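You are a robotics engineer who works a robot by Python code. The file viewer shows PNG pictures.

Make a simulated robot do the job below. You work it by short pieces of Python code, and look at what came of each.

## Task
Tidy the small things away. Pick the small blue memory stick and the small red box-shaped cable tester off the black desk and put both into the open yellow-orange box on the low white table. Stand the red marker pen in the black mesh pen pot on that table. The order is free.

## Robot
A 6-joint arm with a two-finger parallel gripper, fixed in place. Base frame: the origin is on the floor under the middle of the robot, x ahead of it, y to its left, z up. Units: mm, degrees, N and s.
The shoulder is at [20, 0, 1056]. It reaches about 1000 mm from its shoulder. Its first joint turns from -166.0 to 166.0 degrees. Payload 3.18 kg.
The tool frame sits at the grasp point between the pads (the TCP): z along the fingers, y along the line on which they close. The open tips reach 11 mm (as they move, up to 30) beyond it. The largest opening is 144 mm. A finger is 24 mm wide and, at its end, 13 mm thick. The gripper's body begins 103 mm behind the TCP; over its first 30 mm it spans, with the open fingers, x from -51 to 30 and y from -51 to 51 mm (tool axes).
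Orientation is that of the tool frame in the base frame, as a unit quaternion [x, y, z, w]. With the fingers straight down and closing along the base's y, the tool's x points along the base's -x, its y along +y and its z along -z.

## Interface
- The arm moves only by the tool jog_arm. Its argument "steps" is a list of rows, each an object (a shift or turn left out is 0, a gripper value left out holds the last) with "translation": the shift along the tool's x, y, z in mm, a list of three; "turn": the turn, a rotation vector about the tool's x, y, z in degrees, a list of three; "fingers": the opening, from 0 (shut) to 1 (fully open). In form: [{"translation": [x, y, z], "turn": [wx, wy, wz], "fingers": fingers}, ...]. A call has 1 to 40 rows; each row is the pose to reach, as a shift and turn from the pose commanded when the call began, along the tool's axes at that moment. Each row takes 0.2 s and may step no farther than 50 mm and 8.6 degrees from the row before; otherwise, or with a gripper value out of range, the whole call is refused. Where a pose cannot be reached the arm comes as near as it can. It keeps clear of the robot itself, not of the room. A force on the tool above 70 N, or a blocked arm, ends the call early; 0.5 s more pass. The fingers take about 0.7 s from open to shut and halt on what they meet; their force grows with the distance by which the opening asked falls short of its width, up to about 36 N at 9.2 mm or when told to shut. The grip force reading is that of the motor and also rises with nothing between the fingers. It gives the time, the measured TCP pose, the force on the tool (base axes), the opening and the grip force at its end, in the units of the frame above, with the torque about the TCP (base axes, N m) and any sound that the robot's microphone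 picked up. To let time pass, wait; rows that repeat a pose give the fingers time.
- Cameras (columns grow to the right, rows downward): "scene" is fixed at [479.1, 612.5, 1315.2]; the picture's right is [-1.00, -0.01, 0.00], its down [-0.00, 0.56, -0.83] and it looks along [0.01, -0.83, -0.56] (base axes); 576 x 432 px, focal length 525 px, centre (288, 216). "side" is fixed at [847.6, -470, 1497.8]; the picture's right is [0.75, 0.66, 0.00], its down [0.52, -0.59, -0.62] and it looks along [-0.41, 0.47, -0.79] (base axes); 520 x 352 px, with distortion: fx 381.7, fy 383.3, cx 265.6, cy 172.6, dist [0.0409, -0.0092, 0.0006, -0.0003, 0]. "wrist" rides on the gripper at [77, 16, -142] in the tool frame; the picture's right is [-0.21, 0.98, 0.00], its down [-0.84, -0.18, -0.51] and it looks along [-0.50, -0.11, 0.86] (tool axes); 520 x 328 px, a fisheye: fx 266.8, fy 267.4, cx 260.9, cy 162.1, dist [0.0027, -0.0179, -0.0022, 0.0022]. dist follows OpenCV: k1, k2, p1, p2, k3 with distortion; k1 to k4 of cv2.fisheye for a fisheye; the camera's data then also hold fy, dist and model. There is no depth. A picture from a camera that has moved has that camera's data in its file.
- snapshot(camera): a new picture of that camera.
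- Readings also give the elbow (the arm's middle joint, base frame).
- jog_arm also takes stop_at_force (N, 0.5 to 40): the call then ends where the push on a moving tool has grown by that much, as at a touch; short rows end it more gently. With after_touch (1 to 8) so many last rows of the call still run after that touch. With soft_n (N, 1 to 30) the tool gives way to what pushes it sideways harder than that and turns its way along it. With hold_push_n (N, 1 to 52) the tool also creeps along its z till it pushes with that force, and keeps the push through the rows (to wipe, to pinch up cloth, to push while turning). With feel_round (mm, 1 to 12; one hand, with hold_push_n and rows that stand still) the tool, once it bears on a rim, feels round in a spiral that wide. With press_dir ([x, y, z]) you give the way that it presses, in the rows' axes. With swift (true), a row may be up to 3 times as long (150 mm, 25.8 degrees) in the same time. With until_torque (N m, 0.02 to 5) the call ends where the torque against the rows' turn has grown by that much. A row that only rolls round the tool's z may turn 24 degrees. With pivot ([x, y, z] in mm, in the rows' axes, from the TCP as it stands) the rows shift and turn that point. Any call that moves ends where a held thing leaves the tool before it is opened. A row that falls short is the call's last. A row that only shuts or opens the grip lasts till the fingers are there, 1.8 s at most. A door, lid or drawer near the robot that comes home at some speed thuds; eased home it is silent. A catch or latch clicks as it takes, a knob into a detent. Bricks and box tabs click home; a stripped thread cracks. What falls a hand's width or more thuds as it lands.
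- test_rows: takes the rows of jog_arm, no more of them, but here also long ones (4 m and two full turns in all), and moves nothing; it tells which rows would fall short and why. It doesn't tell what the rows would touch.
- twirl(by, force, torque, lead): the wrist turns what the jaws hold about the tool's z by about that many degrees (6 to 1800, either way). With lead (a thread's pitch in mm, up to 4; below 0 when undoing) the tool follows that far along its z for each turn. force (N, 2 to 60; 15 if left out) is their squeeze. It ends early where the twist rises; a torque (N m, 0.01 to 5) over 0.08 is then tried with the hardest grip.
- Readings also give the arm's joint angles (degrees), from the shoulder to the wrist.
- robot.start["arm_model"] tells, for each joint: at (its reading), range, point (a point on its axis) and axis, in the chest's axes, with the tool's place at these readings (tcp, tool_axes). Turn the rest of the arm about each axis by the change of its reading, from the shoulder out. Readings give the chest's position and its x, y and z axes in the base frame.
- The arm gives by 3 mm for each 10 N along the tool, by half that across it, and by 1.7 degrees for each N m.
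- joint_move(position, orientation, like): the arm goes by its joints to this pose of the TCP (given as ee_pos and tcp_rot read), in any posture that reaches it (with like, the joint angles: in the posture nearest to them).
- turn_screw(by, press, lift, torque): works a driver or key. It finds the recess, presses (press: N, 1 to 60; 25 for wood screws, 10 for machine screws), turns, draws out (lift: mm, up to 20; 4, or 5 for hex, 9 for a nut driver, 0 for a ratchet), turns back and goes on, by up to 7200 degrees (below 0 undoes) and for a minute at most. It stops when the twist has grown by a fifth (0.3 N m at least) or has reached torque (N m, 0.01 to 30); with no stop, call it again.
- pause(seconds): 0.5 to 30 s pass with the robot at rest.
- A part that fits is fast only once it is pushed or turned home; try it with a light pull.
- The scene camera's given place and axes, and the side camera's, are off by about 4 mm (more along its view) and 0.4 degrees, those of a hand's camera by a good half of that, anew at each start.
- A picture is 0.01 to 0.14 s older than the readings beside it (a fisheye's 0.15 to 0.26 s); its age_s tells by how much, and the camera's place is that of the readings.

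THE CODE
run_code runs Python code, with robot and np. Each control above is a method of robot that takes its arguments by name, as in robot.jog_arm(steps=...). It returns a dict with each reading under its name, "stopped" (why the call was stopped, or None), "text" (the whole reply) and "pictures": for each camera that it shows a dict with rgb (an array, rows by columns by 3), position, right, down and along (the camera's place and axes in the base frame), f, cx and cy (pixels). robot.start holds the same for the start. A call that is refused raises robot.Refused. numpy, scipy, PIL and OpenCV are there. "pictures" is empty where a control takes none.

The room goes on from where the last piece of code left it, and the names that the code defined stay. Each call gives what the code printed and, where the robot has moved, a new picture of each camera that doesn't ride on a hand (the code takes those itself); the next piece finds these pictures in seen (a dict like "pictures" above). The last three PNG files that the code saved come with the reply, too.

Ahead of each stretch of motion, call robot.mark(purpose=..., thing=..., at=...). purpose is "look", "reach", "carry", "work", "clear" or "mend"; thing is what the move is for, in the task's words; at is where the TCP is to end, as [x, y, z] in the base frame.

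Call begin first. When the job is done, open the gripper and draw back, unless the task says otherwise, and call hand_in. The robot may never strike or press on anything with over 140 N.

Request:
begin()

```text
The code runs in /workdir/runs/start0.
time_s: 0.0
ee_pos: [330.1, 139.9, 1001.0]
tcp_rot: [0.001, 1.0, 0.0, 0.001]
contact_force: [-0.3, 0.3, -0.5]
ft_torque: [0.02, 0.01, 0.01]
finger_gap: 143.7
finger_force: 0.0
joint angles: [-24.2, 2.4, 0.0, 126.5, 0.0, 51.1, 24.2]
elbow: [68.3, 22.4, 1446.3]
chest position: [-0.0, 0.8, 1056.2]
chest axes: [[1.0, 0.0002, 0.0], [-0.0002, 1.0, 0.0], [0.0, 0.0, 1.0]]
at 0 s; pictures: scene, side
```

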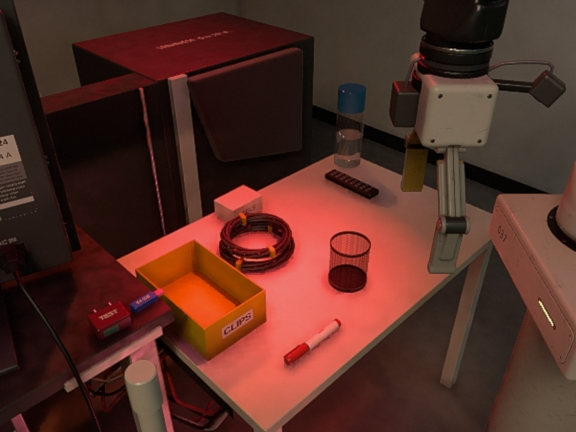

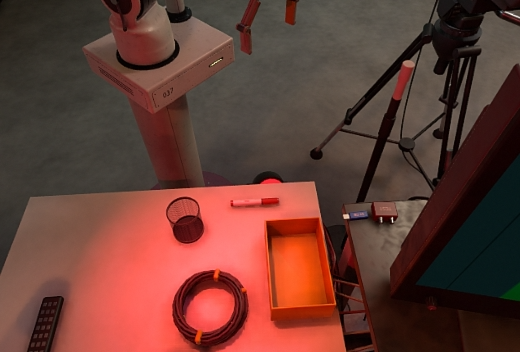

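```python
from PIL import Image
import cv2
print(robot.start.keys())
print(robot.start['text'])
print(robot.start['arm_model'])
P0=robot.start['pictures']
for k,v in P0.items():
    print(k,{a:b for a,b in v.items() if a!='rgb'})
w=robot.snapshot(camera='wrist')
print({a:b for a,b in w['pictures']['wrist'].items() if a!='rgb'})
def show(p,name,box=None,s=2,gamma=0.7):
    im=p['rgb'] if isinstance(p,dict) else p
    im=np.asarray(im)
    if box: im=im[box[1]:box[3],box[0]:box[2]]
    im=(255*(im/255.)**gamma).astype(np.uint8)
    im=cv2.resize(im,None,fx=s,fy=s,interpolation=cv2.INTER_CUBIC)
    Image.fromarray(im).save(name)
show(P0['scene'],'a.png');show(P0['side'],'b.png',s=2.5);show(w['pictures']['wrist'],'c.png')
W0=w['pictures']['wrist']
```

```text
dict_keys(['stopped', 'text', 'time_s', 'ee_pos', 'tcp_rot', 'contact_force', 'ft_torque', 'finger_gap', 'finger_force', 'joint angles', 'elbow', 'chest position', 'chest axes', 'pictures', 'arm_model'])
time_s: 0.0
ee_pos: [330.1, 139.9, 1001.0]
tcp_rot: [0.001, 1.0, 0.0, 0.001]
contact_force: [-0.3, 0.3, -0.5]
ft_torque: [0.02, 0.01, 0.01]
finger_gap: 143.7
finger_force: 0.0
joint angles: [-24.2, 2.4, 0.0, 126.5, 0.0, 51.1, 24.2]
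elbow: [68.3, 22.4, 1446.3]
chest position: [-0.0, 0.8, 1056.2]
chest axes: [[1.0, 0.0002, 0.0], [-0.0002, 1.0, 0.0], [0.0, 0.0, 1.0]]
{'at': [-24.16, 2.36, 0.0, 126.54, -0.01, 51.08, 24.18], 'range': [[-164.0, 164.0], [-84.0, 118.0], [0.0, 0.0], [2.0, 147.0], [-164.0, 164.0], [-115.0, 55.0], [-172.0, 172.0]], 'point': [[20.0, 0.0, -168.4], [20.0, 0.0, 0.0], [24.4, 2.0, 117.9], [69.7, 22.3, 391.6], [168.1, 66.4, 353.7], [330.6, 139.3, 210.0], [330.6, 139.3, 140.0]], 'axis': [[0.0, 0.0, -1.0], [-0.4093, 0.9124, 0.0], [0.0, 0.0, 0.0], [-0.4093, 0.9124, 0.0], [0.7101, 0.3185, -0.628], [-0.4094, 0.9124, -0.0001], [0.0004, 0.0, -1.0]], 'slides': [False, False, False, False, False, False, False], 'tcp': [330.7, 139.3, -56.0], 'tool_axes': [[-1.0, 0.0002, -0.0004], [0.0002, 1.0, 0.0], [0.0004, 0.0, -1.0]]}
scene {'position': array([ 479.1,  612.5, 1315.2]), 'right': array([-1.    , -0.0086,  0.    ]), 'down': array([-0.0048,  0.5613, -0.8276]), 'along': array([ 0.0071, -0.8276, -0.5613]), 'f': 525.2, 'cx': 288.0, 'cy': 216.0, 'age_s': 0.073}
wrist {'position': array([ 253.8,  154.8, 1144.3]), 'right': array([2.102e-01, 9.777e-01, 1.000e-04]), 'down': array([ 0.842 , -0.181 ,  0.5081]), 'along': array([ 0.4968, -0.1068, -0.8613]), 'f': 266.8, 'cx': 260.9, 'cy': 162.1, 'fy': 267.4, 'dist': array([ 0.0027, -0.0179, -0.0022,  0.0022]), 'model': 'fisheye', 'age_s': 0.186}
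side {'position': array([ 847.6, -470. , 1497.8]), 'right': array([0.7543, 0.6565, 0.    ]), 'down': array([ 0.5154, -0.5922, -0.6194]), 'along': array([-0.4066,  0.4672, -0.7851]), 'f': 381.7, 'cx': 265.6, 'cy': 172.6, 'fy': 383.3, 'dist': array([ 0.0409, -0.0092,  0.0006, -0.0003,  0.    ]), 'model': 'radial', 'age_s': 0.058}
{'position': array([ 253.8,  154.8, 1144.3]), 'right': array([2.102e-01, 9.777e-01, 1.000e-04]), 'down': array([ 0.842 , -0.181 ,  0.5081]), 'along': array([ 0.4968, -0.1068, -0.8613]), 'f': 266.8, 'cx': 260.9, 'cy': 162.1, 'fy': 267.4, 'dist': array([ 0.0027, -0.0179, -0.0022,  0.0022]), 'model': 'fisheye', 'age_s': 0.186}
at 0 s; pictures: a.png, b.png, c.png
```

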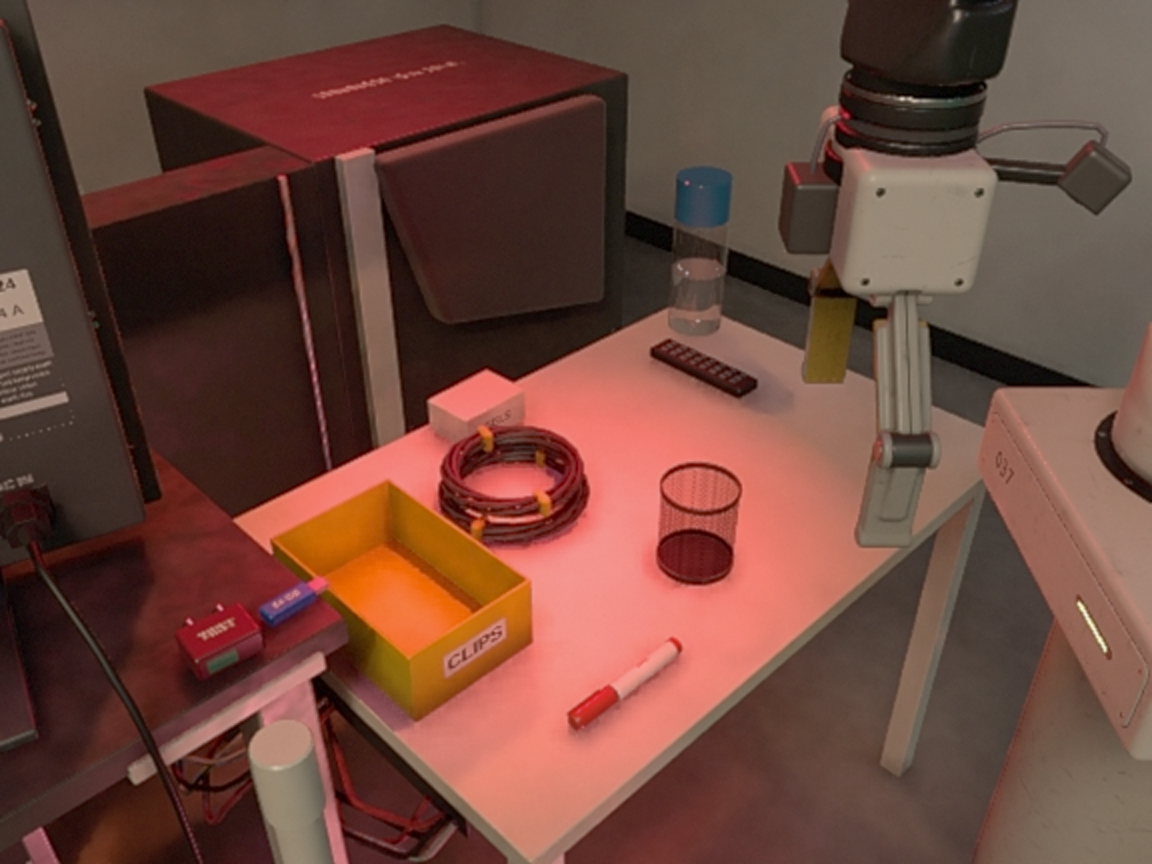

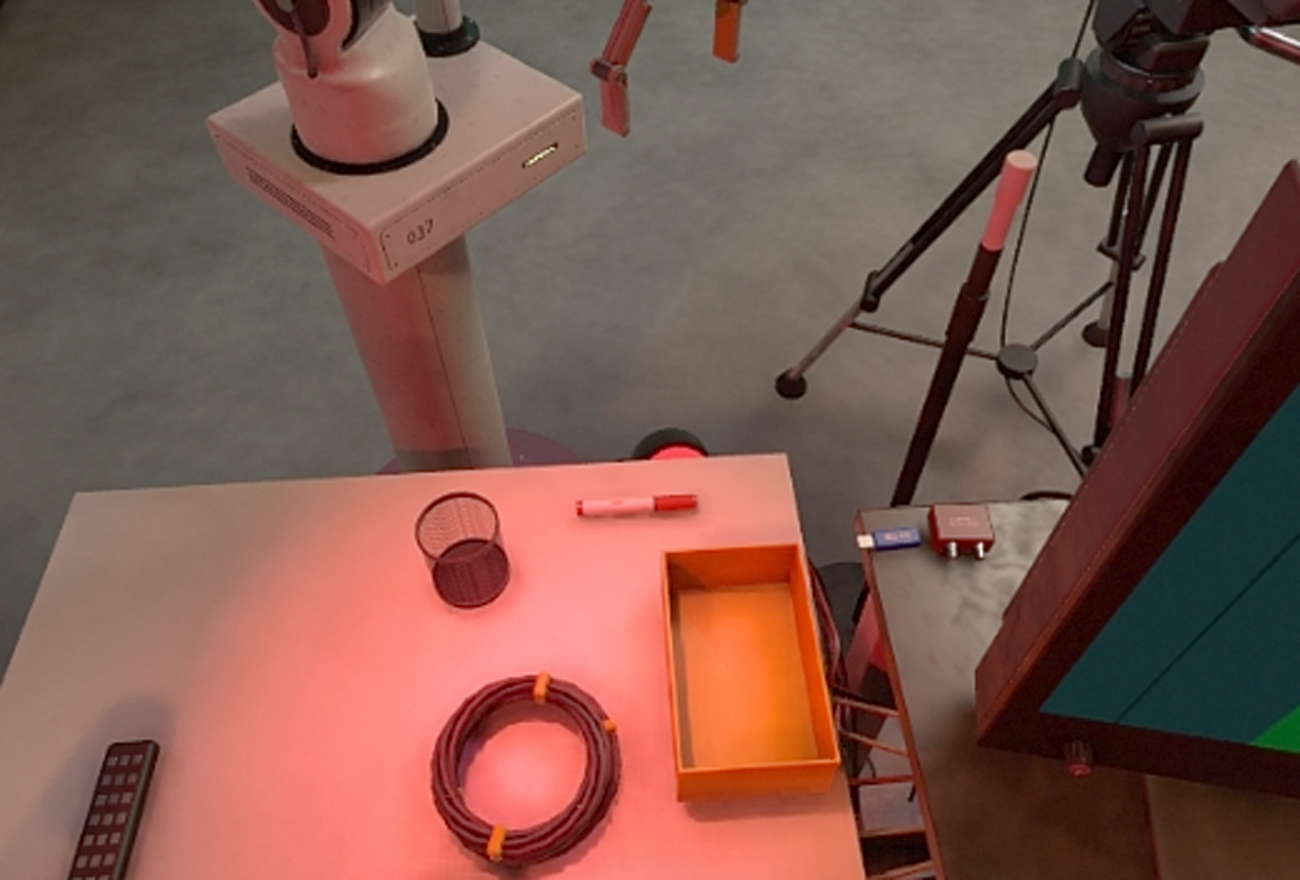

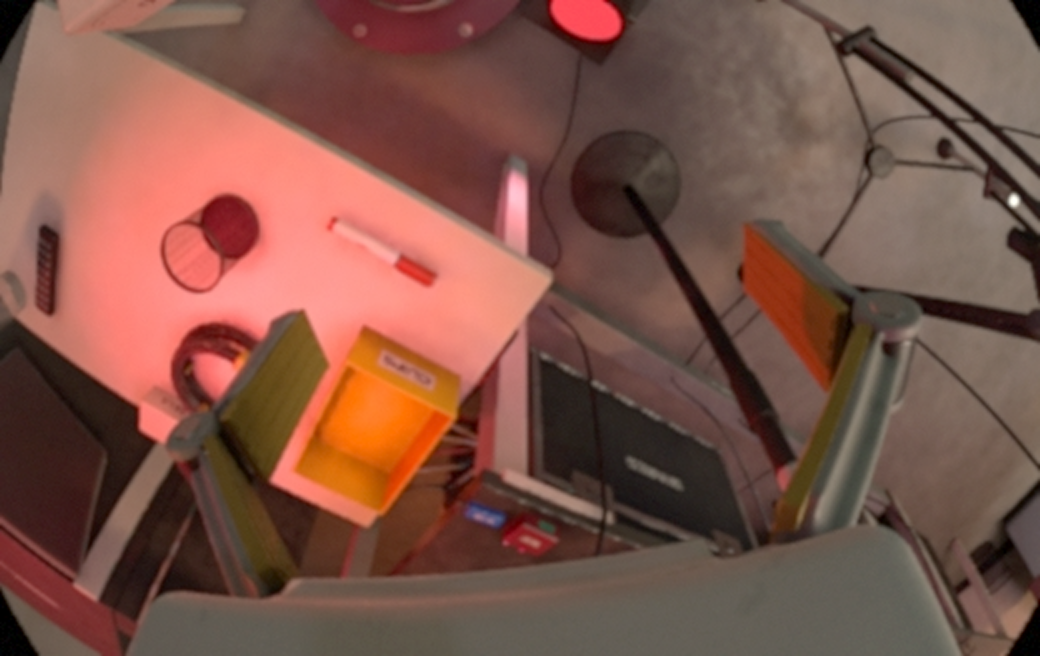

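```python
from scipy.spatial.transform import Rotation as Rot
def ray(p,uv):
    u,v=uv; fx=p['f']; fy=p.get('fy',fx)
    K=np.array([[fx,0,p['cx']],[0,fy,p['cy']],[0,0,1.]])
    pt=np.array([[[u,v]]],float)
    if p.get('model')=='fisheye': x,y=cv2.fisheye.undistortPoints(pt,K,np.array(p['dist'],float))[0,0]
    elif p.get('model'): x,y=cv2.undistortPoints(pt,K,np.array(p['dist'],float))[0,0]
    else: x,y=(u-p['cx'])/fx,(v-p['cy'])/fy
    d=x*np.array(p['right'])+y*np.array(p['down'])+np.array(p['along'])
    return np.array(p['position'],float),d/np.linalg.norm(d)
def proj(p,X):
    X=np.atleast_2d(np.array(X,float))-p['position']
    c=np.stack([X@p['right'],X@p['down'],X@p['along']],1)
    fx=p['f']; fy=p.get('fy',fx)
    K=np.array([[fx,0,p['cx']],[0,fy,p['cy']],[0,0,1.]])
    z=np.zeros(3)
    if p.get('model')=='fisheye': return cv2.fisheye.projectPoints(c[:,None,:],z,z,K,np.array(p['dist'],float))[0][:,0]
    return cv2.projectPoints(c,z,z,K,np.array(p.get('dist',np.zeros(5)),float))[0][:,0]
def tri(*obs):
    A=np.zeros((3,3));b=np.zeros(3);rs=[]
    for p,uv in obs:
        o,d=ray(p,uv);M=np.eye(3)-np.outer(d,d);A+=M;b+=M@o;rs.append((o,M))
    X=np.linalg.solve(A,b)
    return X.round(1),[round(float(np.linalg.norm(M@(X-o))),1) for o,M in rs]
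def onz(p,uv,z):
    o,d=ray(p,uv);return (o+d*(z-o[2])/d[2]).round(1)
def zoom(p,name,box,s=8,gamma=0.65,pts=None,step=10):
    im=np.asarray(p['rgb'])[box[1]:box[3],box[0]:box[2]]
    im=(255*(im/255.)**gamma).astype(np.uint8)
    im=cv2.resize(im,None,fx=s,fy=s,interpolation=cv2.INTER_CUBIC).copy()
    for u in range((box[0]//step+1)*step,box[2],step):
        x=int((u-box[0]+.5)*s);cv2.line(im,(x,0),(x,8),(0,255,255),1);cv2.putText(im,str(u),(x-12,20),0,0.4,(0,255,255),1)
    for v in range((box[1]//step+1)*step,box[3],step):
        y=int((v-box[1]+.5)*s);cv2.line(im,(0,y),(8,y),(0,255,255),1);cv2.putText(im,str(v),(10,y+4),0,0.4,(0,255,255),1)
    if pts is not None:
        for u,v in pts: cv2.circle(im,(int((u-box[0]+.5)*s),int((v-box[1]+.5)*s)),3,(0,255,0),-1)
    Image.fromarray(im).save(name)
def avg(cam,n=6):
    ps=[robot.snapshot(camera=cam)['pictures'][cam] for i in range(n)]
    p=dict(ps[-1]);p['rgb']=np.mean([q['rgb'] for q in ps],0).astype(np.uint8);return p
S=avg('scene');D=avg('side');W0=avg('wrist')
zoom(S,'a.png',(70,265,190,355),s=9);zoom(D,'b.png',(325,180,425,250),s=11);zoom(W0,'c.png',(210,225,310,295),s=10)
```

```text
at 0 s; pictures: a.png, b.png, c.png
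```

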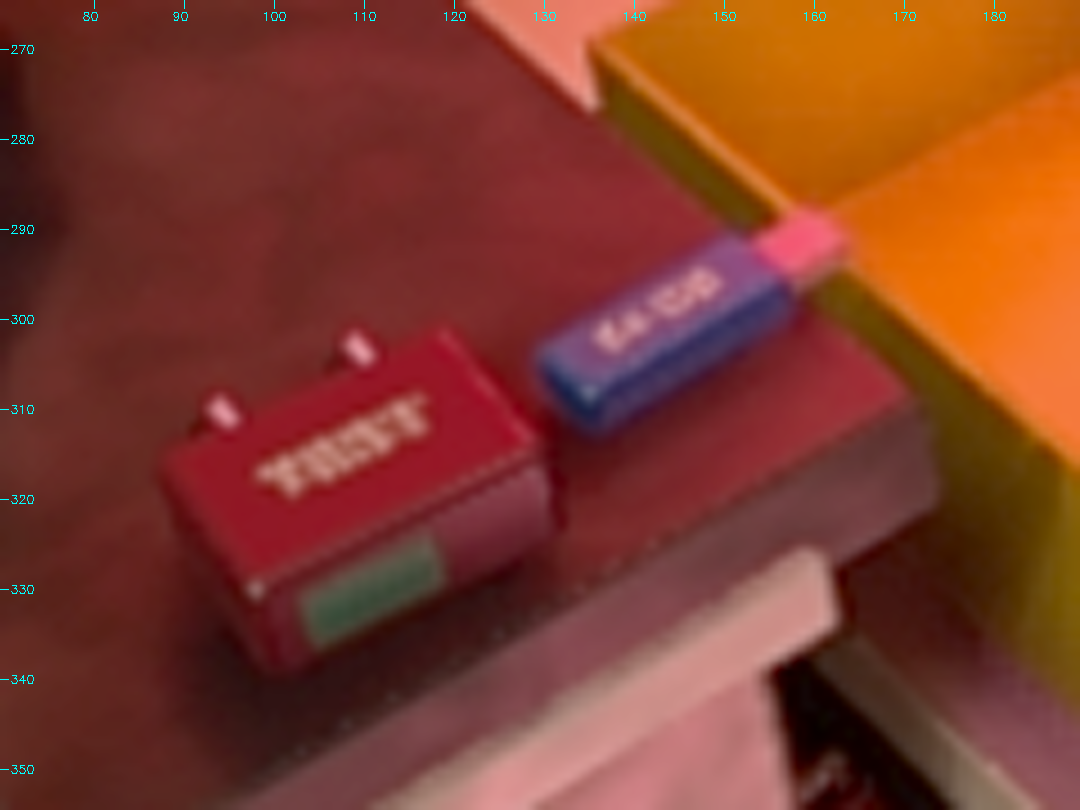

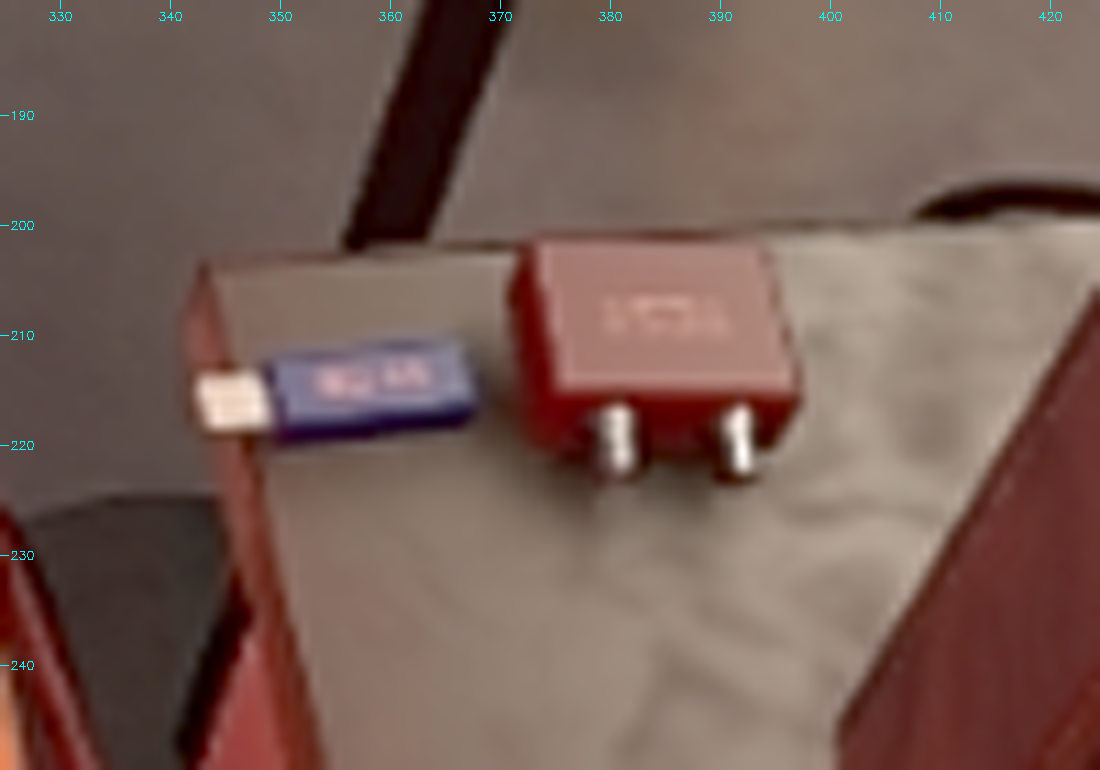

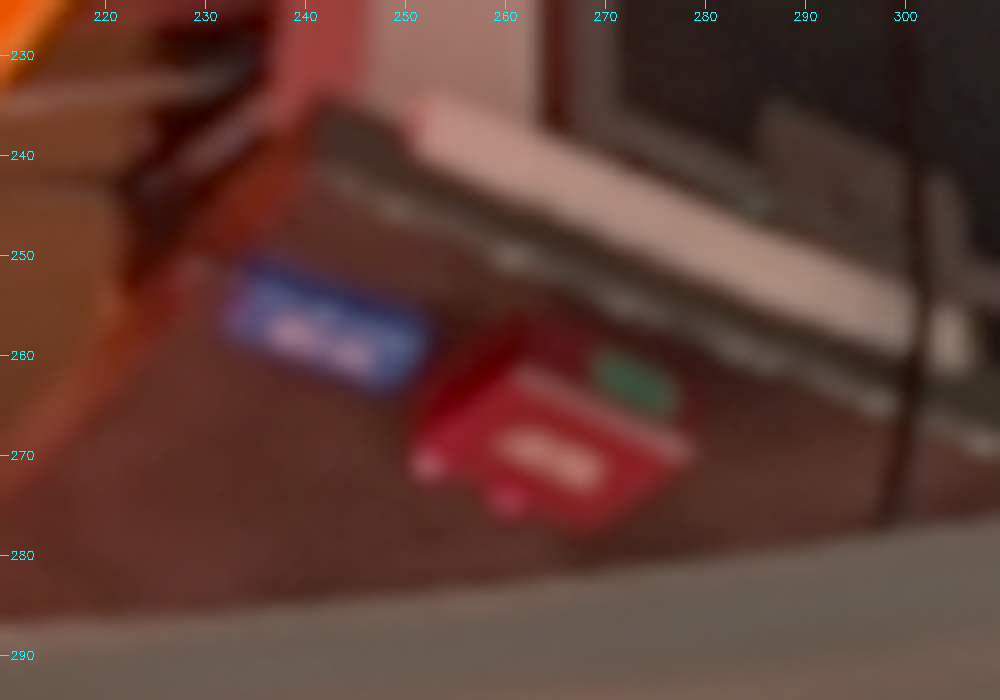

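```python
zoom(S,'a.png',(125,220,385,432),s=4.5,step=20);zoom(D,'b.png',(155,170,350,330),s=6,step=20);zoom(W0,'c.png',(70,85,290,270),s=5,step=20)
```

```text
at 0 s; pictures: a.png, b.png, c.png
```

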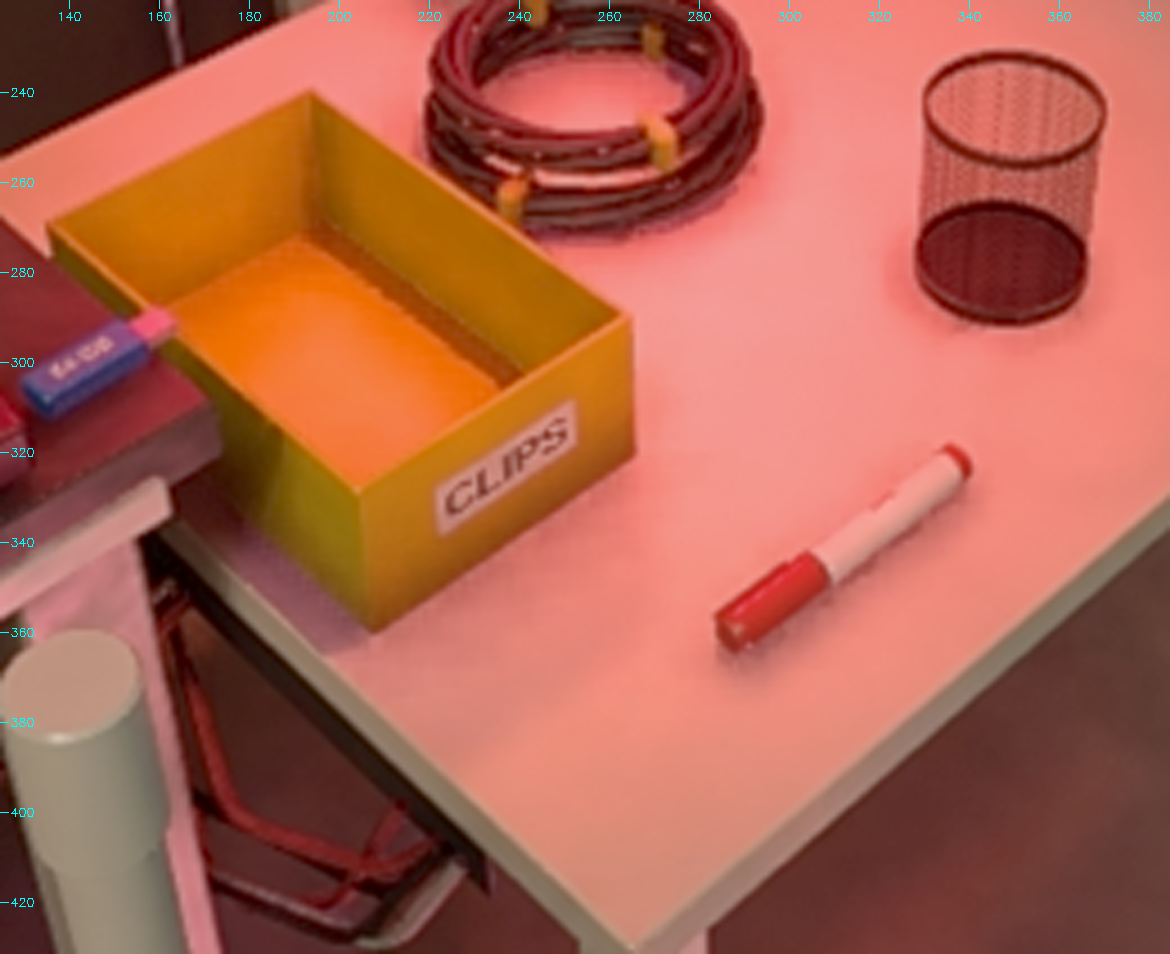

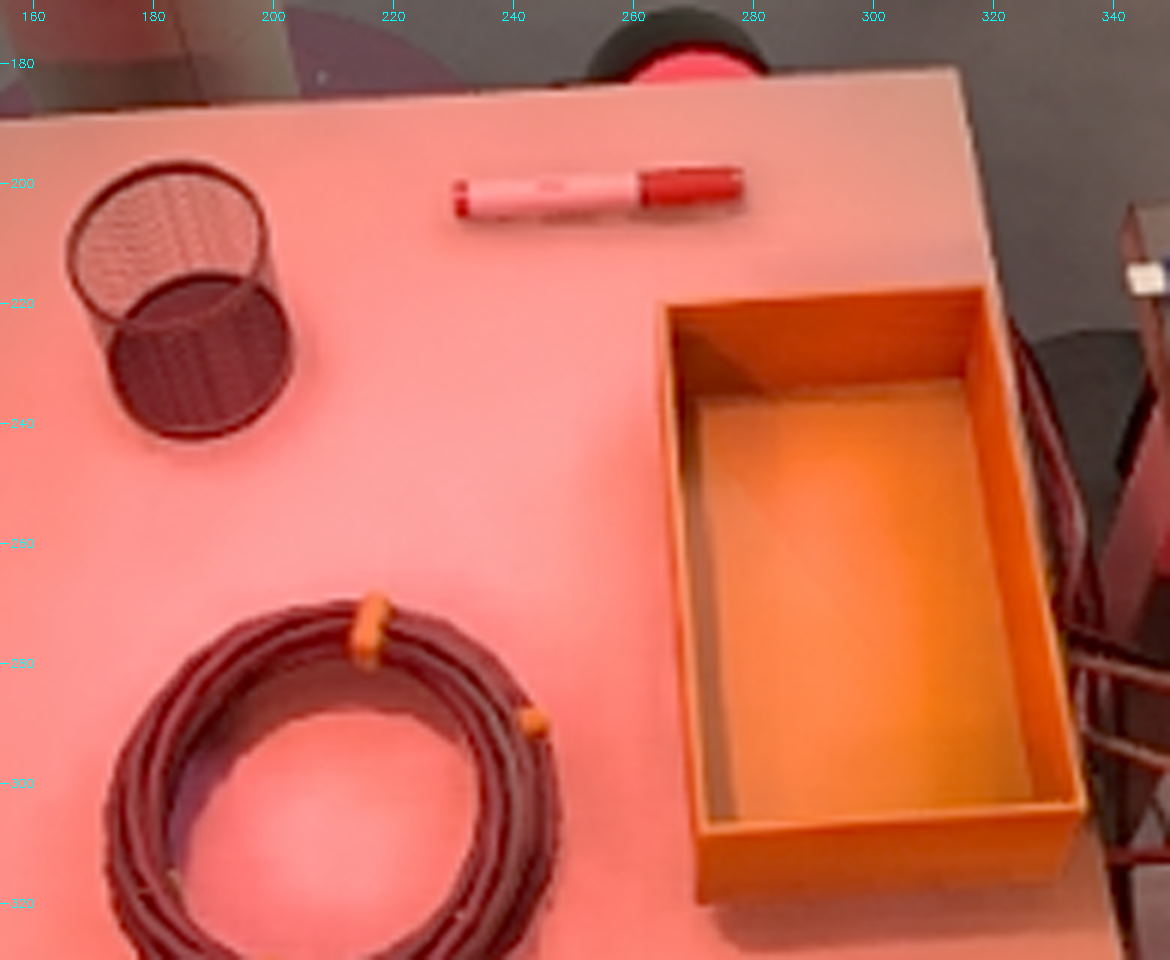

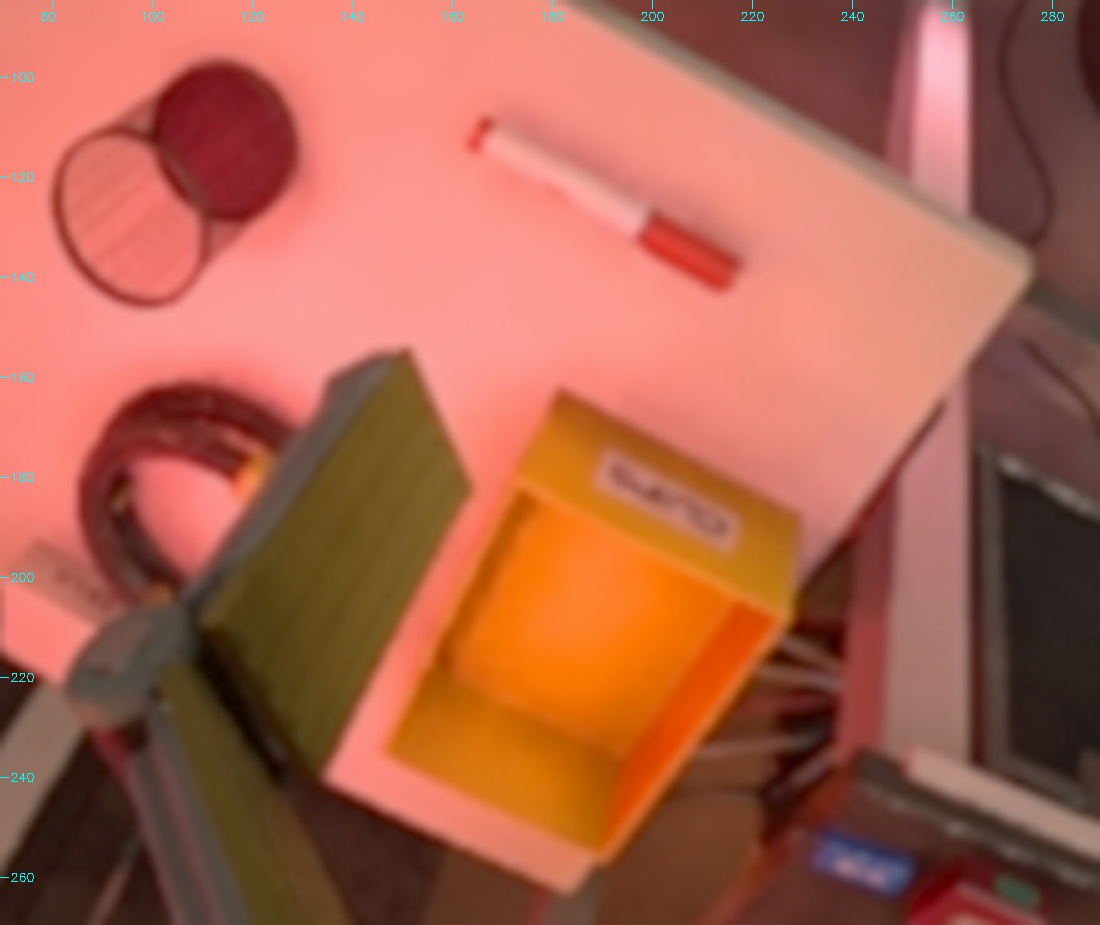

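```python
def Z(b,s): return lambda x,y:(b[0]+x/s-.5,b[1]+y/s-.5)
s1=Z((70,265),9);d1=Z((325,180),11);w1=Z((210,225),10)
s2=Z((125,220),4.5);d2=Z((155,170),6);w2=Z((70,85),5)
pts={
'tA':[(S,s1(442,328)),(D,d1(556,390))],
'tB':[(S,s1(541,450)),(D,d1(530,238)),(W0,w1(512,368))],
'tC':[(S,s1(256,590)),(D,d1(765,237)),(W0,w1(694,448))],
'tD':[(S,s1(160,462)),(D,d1(800,392)),(W0,w1(595,535))],
'ttext':[(S,s1(345,447)),(D,d1(664,313)),(W0,w1(552,456))],
'stext':[(S,s1(660,311)),(D,d1(374,378)),(W0,w1(320,343))],
'plug':[(S,s1(798,243)),(D,d1(232,402))],
'deskcorner':[(S,s1(915,395)),(D,d1(207,263)),(W0,w1(318,168))],
'boxNL':[(S,s2(630,316)),(D,d2(664,305)),(W0,w2(515,480))],
'boxNR':[(S,s2(361,494)),(D,d2(987,285)),(W0,w2(790,617))],
'boxFL':[(S,s2(311,89)),(D,d2(700,833)),(W0,w2(385,752))],
'boxFR':[(S,s2(47,225)),(D,d2(1086,808)),(W0,w2(606,860))],
'boxNLb':[(S,s2(636,455)),(W0,w2(560,388))],
'boxNRb':[(S,s2(374,632)),(W0,w2(802,516))],
'tabcorner':[(S,s2(634,948)),(D,d2(958,68)),(W0,w2(1032,275))],
'pottop':[(S,s2(1014,108)),(D,d2(169,247)),(W0,w2(132,217))],
'potbot':[(S,s2(1002,262)),(D,d2(200,355)),(W0,w2(226,141))],
'mend':[(S,s2(958,460)),(D,d2(455,200)),(W0,w2(475,132))],
'mjoin':[(S,s2(818,568)),(D,d2(640,190)),(W0,w2(645,228))],
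'mcap':[(S,s2(731,634)),(D,d2(744,184)),(W0,w2(733,278))],
}
T={}
for k,o in pts.items():
    T[k]=tri(*o)[0];print(k,*tri(*o), tri(*o[:2]) if len(o)>2 else '')
```

```text
tA [735.1  34.8 768.7] [2.5, 2.5] 
tB [712.6  59.5 771.5] [5.1, 2.6, 4.8] (array([711.6,  63.1, 768.9]), [2.2, 2.2])
tC [749.   92.3 772.6] [4.2, 2.6, 4.1] (array([747.9,  94.8, 769.7]), [2.0, 2.0])
tD [773.4  64.2 773.7] [5.4, 3.5, 5.8] (array([772. ,  66.6, 769. ]), [2.3, 2.3])
ttext [743.4  61.3 773.5] [5.0, 3.0, 4.6] (array([742.3,  64.3, 770.4]), [2.5, 2.5])
stext [705.2  16.6 762.2] [5.3, 2.9, 5.0] (array([704. ,  19.6, 758.6]), [2.6, 2.6])
plug [685.   -2.  754.9] [3.2, 3.2] 
deskcorner [661.2  26.  750.6] [4.4, 3.4, 3.7] (array([659.9,  27.9, 747.7]), [2.9, 2.9])
boxNL [525.1 -97.8 679.1] [5.6, 3.3, 4.4] (array([524.1, -95.2, 676.4]), [3.5, 3.5])
boxNR [ 6.203e+02 -2.000e-01  6.790e+02] [4.6, 3.8, 4.2] (array([618.6,   1.5, 675.5]), [3.0, 3.0])
boxFL [ 676.7 -249.3  677.5] [5.1, 4.4, 3.6] (array([ 675.6, -248.6,  673.9]), [4.0, 4.0])
boxFR [ 773.5 -153.   678.6] [5.5, 2.9, 5.2] (array([ 772.7, -151. ,  673.9]), [2.6, 2.6])
boxNLb [ 529.2 -104.4  590.7] [2.8, 2.8] 
boxNRb [626.2  -5.2 594.1] [2.4, 2.4] 
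tabcorner [515.  134.3 601.4] [3.5, 3.7, 1.7] (array([514.2, 135.3, 600.5]), [3.4, 3.4])
pottop [ 359.9 -217.5  693.6] [6.7, 4.7, 3.1] (array([ 359.6, -216. ,  691.8]), [5.5, 5.5])
potbot [ 359.5 -217.7  605. ] [6.8, 5.4, 2.9] (array([ 358.8, -216.4,  603.1]), [5.9, 5.9])
mend [389.3 -87.6 609.9] [6.5, 4.9, 3.5] (array([388.7, -85.5, 608.3]), [5.3, 5.3])
mjoin [450.  -26.7 611. ] [4.6, 4.3, 2.9] (array([448.7, -25.3, 609. ]), [4.0, 4.0])
mcap [483.5   6.4 611.2] [4.7, 3.3, 3.6] (array([482.9,   8.8, 609.8]), [3.4, 3.4])
at 0 s; pictures: none, as the robot has not moved
```

```python
zoom(S,'a.png',(0,0,200,432),s=2.6,step=20,gamma=.5);zoom(D,'b.png',(330,30,520,352),s=3.5,step=20,gamma=.5);zoom(S,'c.png',(376,0,576,290),s=4,step=20)
```

```text
at 0 s; pictures: a.png, b.png, c.png
```

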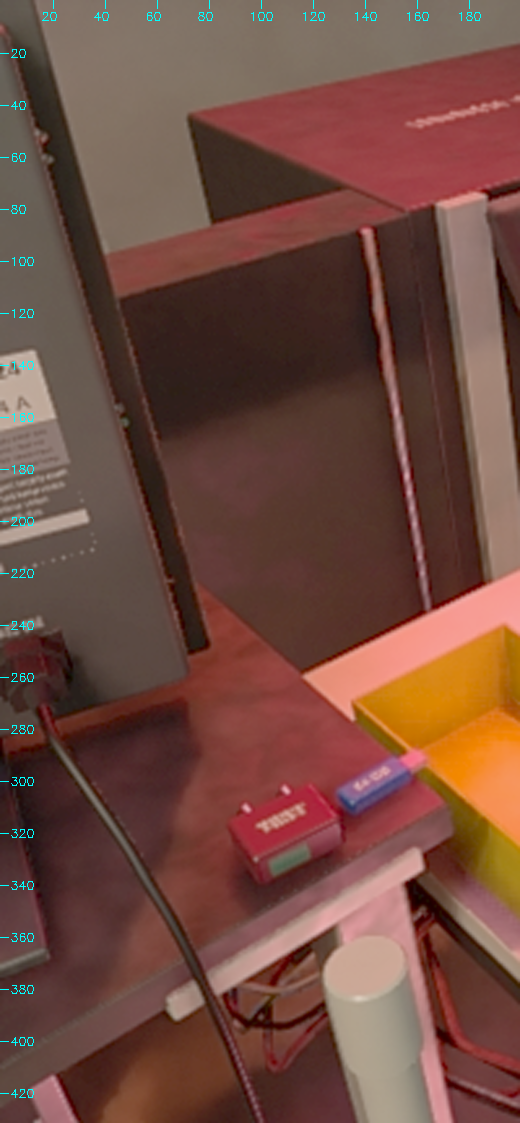

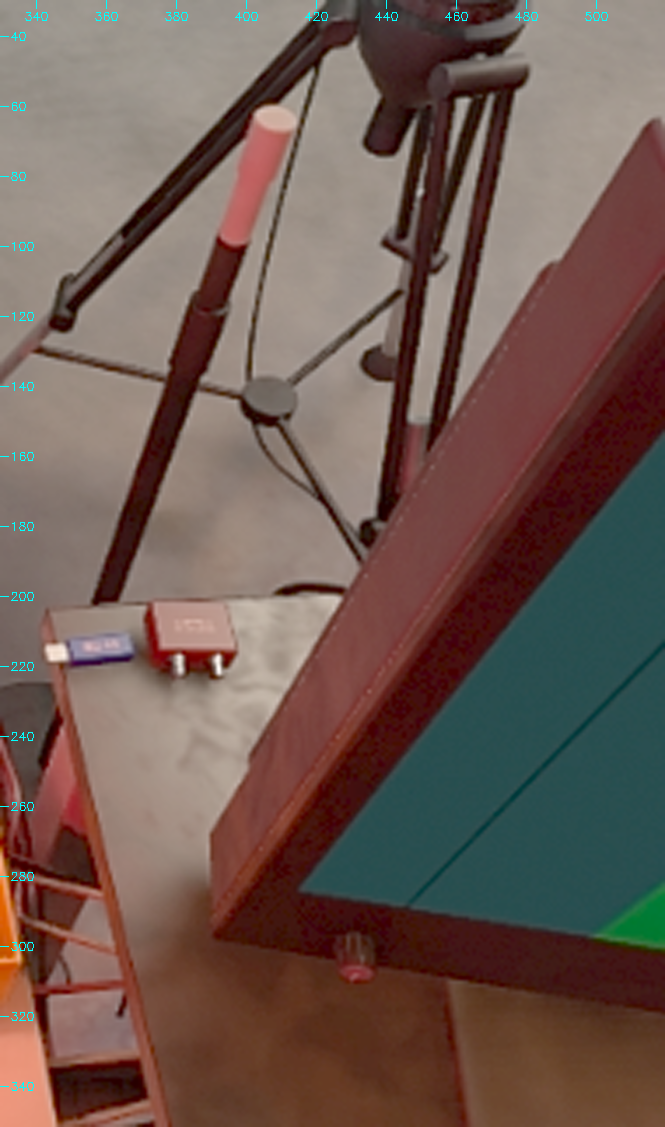

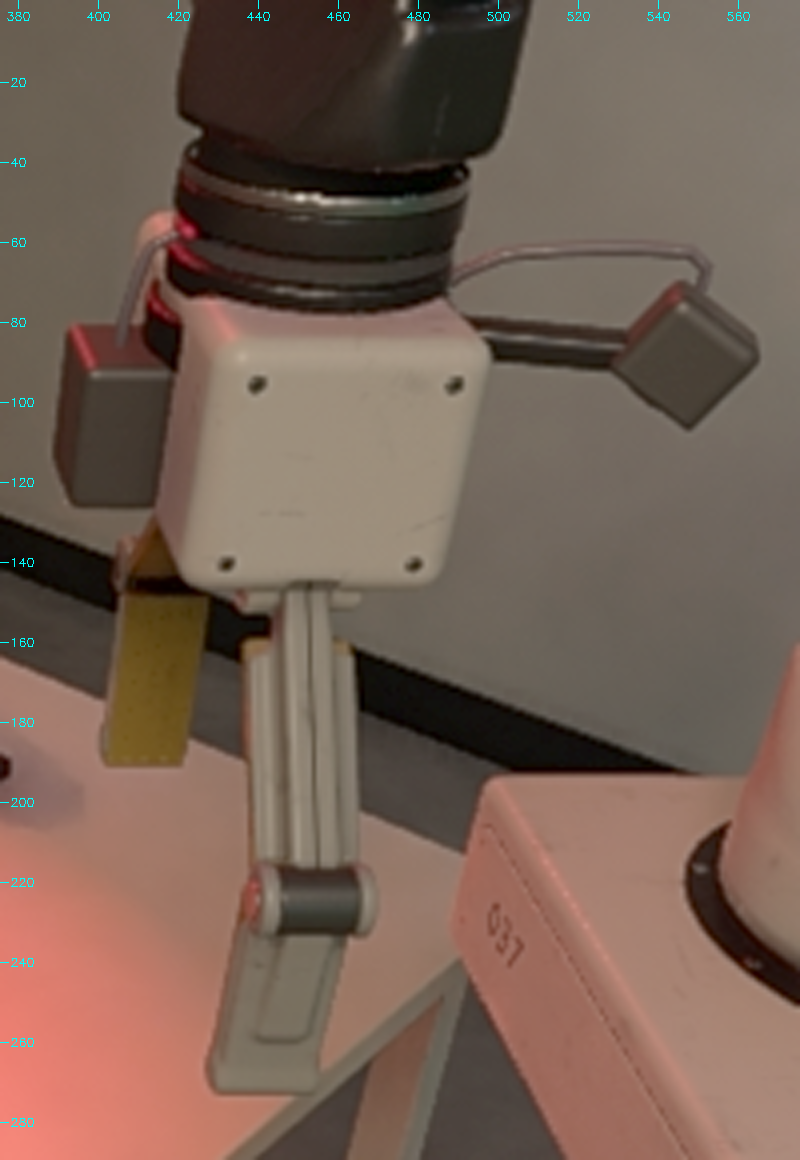

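```python
s3=Z((0,0),2.6);d3=Z((330,30),3.5);s4=Z((376,0),4)
print('mic',tri((S,s3(365,969)),(D,d3(273,119))))
print('mon corner back-bottom',tri((S,s3(208,647)),(D,d3(211,838))))
print('mon hump bottom',tri((S,s3(187,678)),(D,d3(250,757))))
print('mon hump top',tri((S,s3(5,28)),(D,d3(550,265))))
for z in (780,800,820): print(z,onz(D,d3(213,937),z),onz(D,d3(665,1010),z), onz(S,s3(187,678),z), onz(S,s3(0,725),z))
for z in (1100,1150,1200): print(z,onz(D,d3(655,120),z))
# fingertips
tips=[(330+a,140+b,990) for a in(-12,12) for b in (-72,72,85,-85)]
zoom(S,'a.png',(390,140,480,290),s=7,pts=proj(S,tips));zoom(D,'b.png',(225,0,310,65),s=12,pts=proj(D,tips));zoom(W0,'c.png',(100,90,460,260),s=3,pts=proj(W0,tips),step=20)
```

```text
mic (array([605.4, 315.6, 952.1]), [3.2, 3.2])
mon corner back-bottom (array([824.1, -67.5, 788.2]), [2.5, 2.5])
mon hump bottom (array([816.6, -17.8, 803.3]), [2.3, 2.3])
mon hump top (array([ 815.4,  -17.2, 1172.5]), [1.3, 1.3])
780 [ 850.6 -113.4  780. ] [1043.4    7.4  780. ] [834.5 -46.3 780. ] [930.2  -1.2 780. ]
800 [ 850.5 -123.4  800. ] [1037.9   -5.9  800. ] [821.2 -21.6 800. ] [913.3  21.8 800. ]
820 [ 850.4 -133.3  820. ] [1032.5  -19.2  820. ] [807.9   3.  820. ] [896.4  44.7 820. ]
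1100 [ 806.8  217.1 1100. ]
1150 [ 811.9  130.7 1150. ]
1200 [ 817.    44.4 1200. ]
at 0 s; pictures: a.png, b.png, c.png
```

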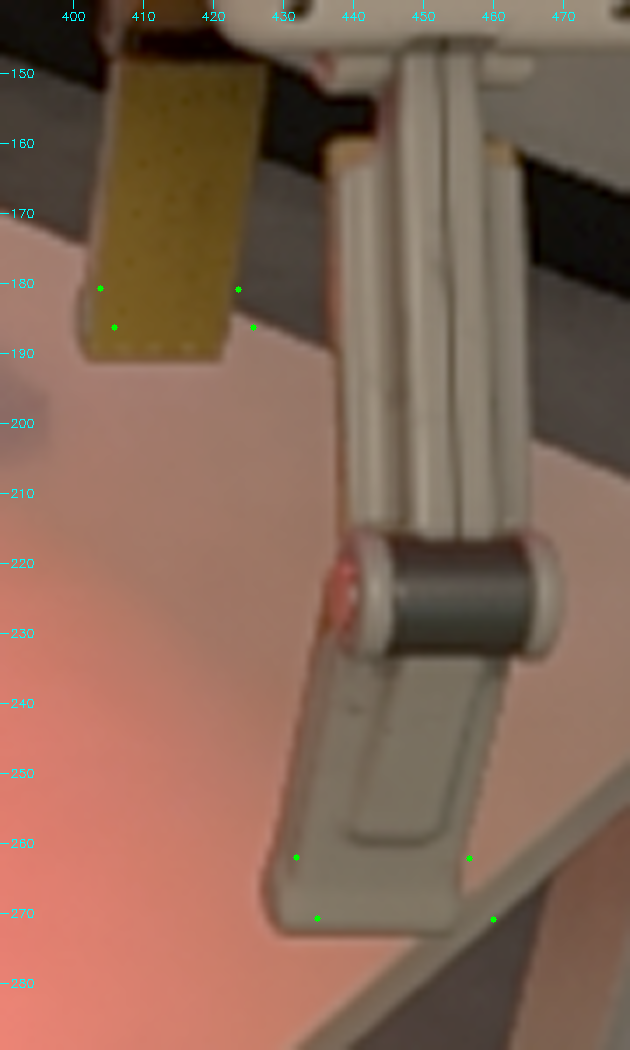

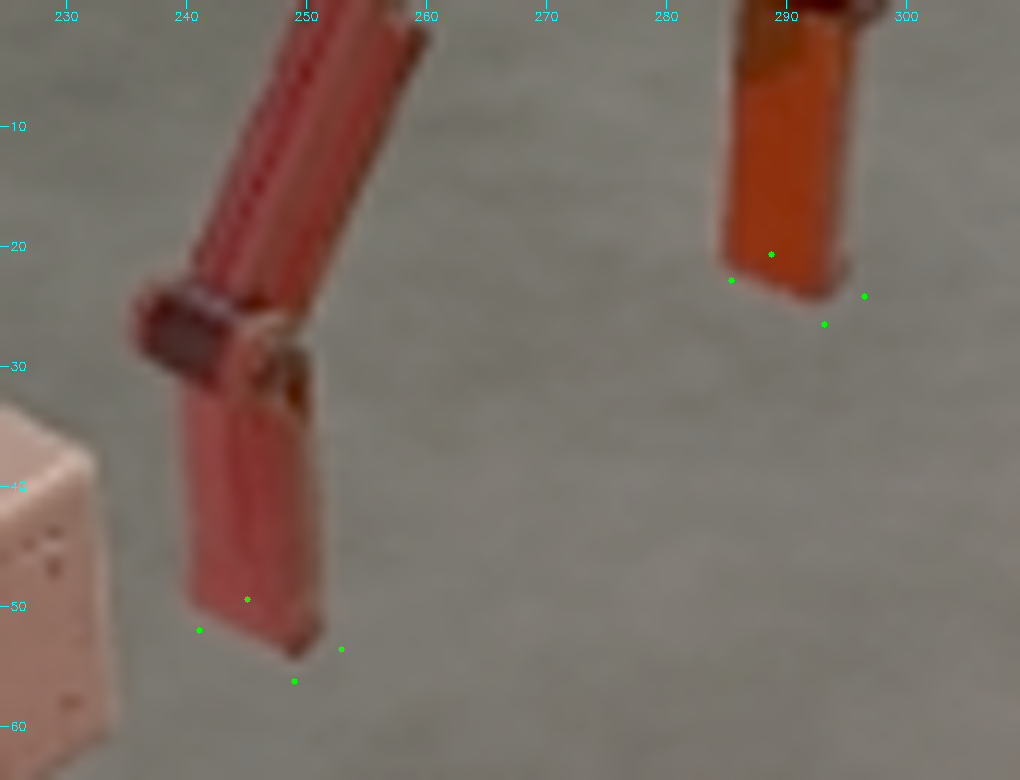

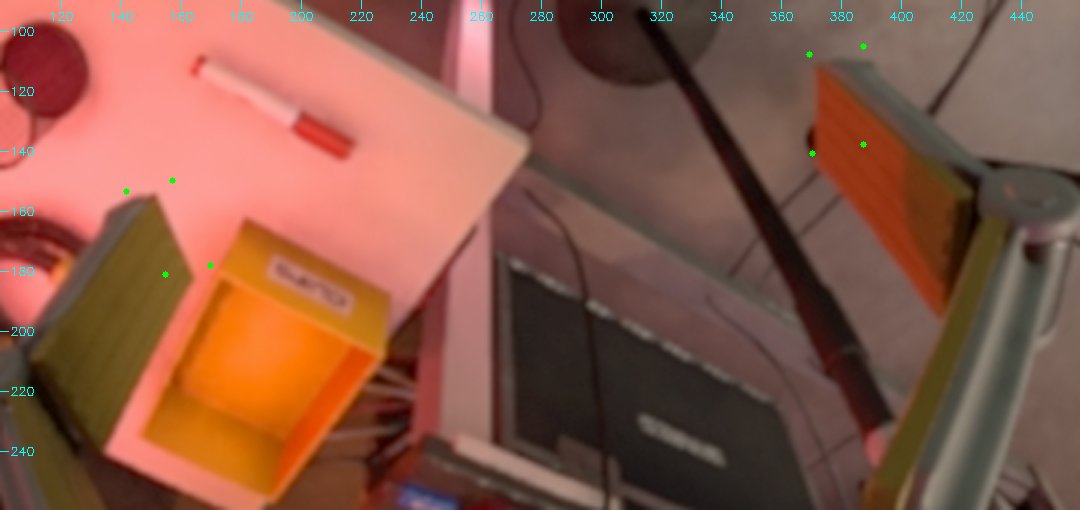

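```python
from scipy.optimize import least_squares
am=robot.start['arm_model'];q0=np.array(am['at']);AX=np.array(am['axis']);PT=np.array(am['point']);RG=np.array(am['range'])
CH=np.array([0,0,1056.2])
def fk(q):
    R=np.eye(3);t=np.zeros(3);js=[]
    for i in range(7):
        js.append(R@PT[i]+t+CH)
        if i==2: continue
        Ri=Rot.from_rotvec(AX[i]/np.linalg.norm(AX[i])*np.radians(q[i]-q0[i])).as_matrix()
        t=R@(PT[i]-Ri@PT[i])+t;R=R@Ri
    return R@np.array(am['tcp'])+t+CH,R@np.array(am['tool_axes']).T,js
def ik(p,R,qi=q0):
    idx=[0,1,3,4,5,6]
    def f(x):
        q=np.zeros(7);q[idx]=x;pp,RR,_=fk(q)
        return np.r_[pp-p,300*Rot.from_matrix(RR@R.T).as_rotvec()]
    r=least_squares(f,np.array(qi)[idx]);q=np.zeros(7);q[idx]=r.x
    return q.round(1),round(float(np.linalg.norm(r.fun)),1)
Rd=np.diag([-1.,1,-1])
def ori(yaw,lean=0,roll=0):
    # lean>0: fingers point toward the yaw direction (away from the hand camera)
    return Rot.from_euler('z',yaw,degrees=True).as_matrix()@Rot.from_euler('x',roll,degrees=True).as_matrix()@Rot.from_euler('y',-lean,degrees=True).as_matrix()@Rd
print(ori(45,10)[:,2])
for name,tip,yaw,leans in [('stick',(703,16,752),46,(0,8,12,16,20)),('tester',(743,62,754),-48,(10,15,20,25,30)),('box',(648,-124,608),46,(0,12)),('box',(648,-124,608),-48,(0,20)),('marker',(462,-14,603),45,(0,-15,-25,-30,-35)),('pot',(360,-217,712),45,(45,55,65,75,90))]:
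    for l in leans:
        R=ori(yaw,l);p=np.array(tip)-30*R[:,2]
        print(name,l,*ik(p,R),'| +50:',ik(p+[0,0,50],R)[0][5],'back60',ik(p-60*R[:,2],R)[0][5])
```

```text
[ 0.1227878   0.1227878  -0.98480775]
stick 0 [ -1.3  65.4   0.   55.1   0.   59.6 -44.7] 0.0 | +50: 64.0 back60 65.0
stick 8 [  1.2  60.7   0.   66.    7.9  48.1 -52.2] 0.0 | +50: 52.7 back60 52.6
stick 12 [  2.5  59.    0.   70.6  13.2  43.2 -57.6] 0.0 | +50: 47.7 back60 47.4
stick 16 [  3.9  57.6   0.   74.6  19.6  39.  -64.3] 0.0 | +50: 43.3 back60 42.8
stick 20 [  5.3  56.7   0.   78.2  27.4  35.5 -72.4] 0.0 | +50: 39.6 back60 39.0
tester 10 [-8.3 68.2  0.  49.3 -9.9 57.3 61.2] 0.0 | +50: 61.7 back60 61.2
tester 15 [-10.   65.9   0.   55.4 -16.2  51.8  67.4] 0.0 | +50: 55.9 back60 55.2
tester 20 [-11.8  64.3   0.   60.5 -23.7  47.4  74.8] 0.0 | +50: 51.4 back60 50.6
tester 25 [-13.6  63.3   0.   64.6 -32.1  44.3  83.4] 0.0 | +50: 48.0 back60 47.3
tester 30 [-15.4  62.9   0.   68.  -41.3  42.6  92.9] 0.0 | +50: 45.8 back60 45.4
box 0 [ 11.2  73.6   0.   64.9   0.   41.5 -57.2] 0.0 | +50: 44.0 back60 44.6
box 12 [ 16.   70.6   0.   74.2  20.8  31.1 -79.5] 0.0 | +50: 33.7 back60 33.5
box 0 [11.2 73.6  0.  64.9  0.  41.5 36.8] 0.0 | +50: 44.0 back60 44.6
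box 20 [  5.   67.6   0.   86.  -50.3  17.7  90.1] 0.0 | +50: 19.7 back60 18.9
marker 0 [  1.8  58.9   0.  113.    0.    8.1 -46.8] 0.0 | +50: 12.4 back60 13.3
marker -15 [ -4.6  62.9   0.  101.  -20.1  29.2 -21.7] 0.0 | +50: 32.5 back60 35.0
marker -25 [ -8.   67.5   0.   91.3 -21.6  43.7 -18.4] 0.0 | +50: 46.5 back60 50.0
marker -30 [ -9.4  70.4   0.   85.8 -22.   51.  -17.5] 0.0 | +50: 53.4 back60 57.7
marker -35 [-10.7  73.7   0.   80.  -22.3  58.4 -17.1] 0.0 | +50: 60.4 back60 65.4
pot 45 [  62.2   54.6    0.   120.  -112.1  -46.8    7. ] 0.0 | +50: -48.8 back60 -50.4
pot 55 [  66.5   60.8    0.   115.3 -114.   -56.5    4.4] 0.0 | +50: -58.2 back60 -59.9
pot 65 [  69.7   67.5    0.   109.6 -115.9  -66.3    2.9] 0.0 | +50: -67.6 back60 -69.5
pot 75 [  71.8   74.7    0.   103.  -117.3  -76.     2.1] 0.0 | +50: -76.9 back60 -79.2
pot 90 [  73.    85.8    0.    92.1 -117.9  -91.     1.9] 0.0 | +50: -91.2 back60 -101.4
at 0 s; pictures: none, as the robot has not moved
```

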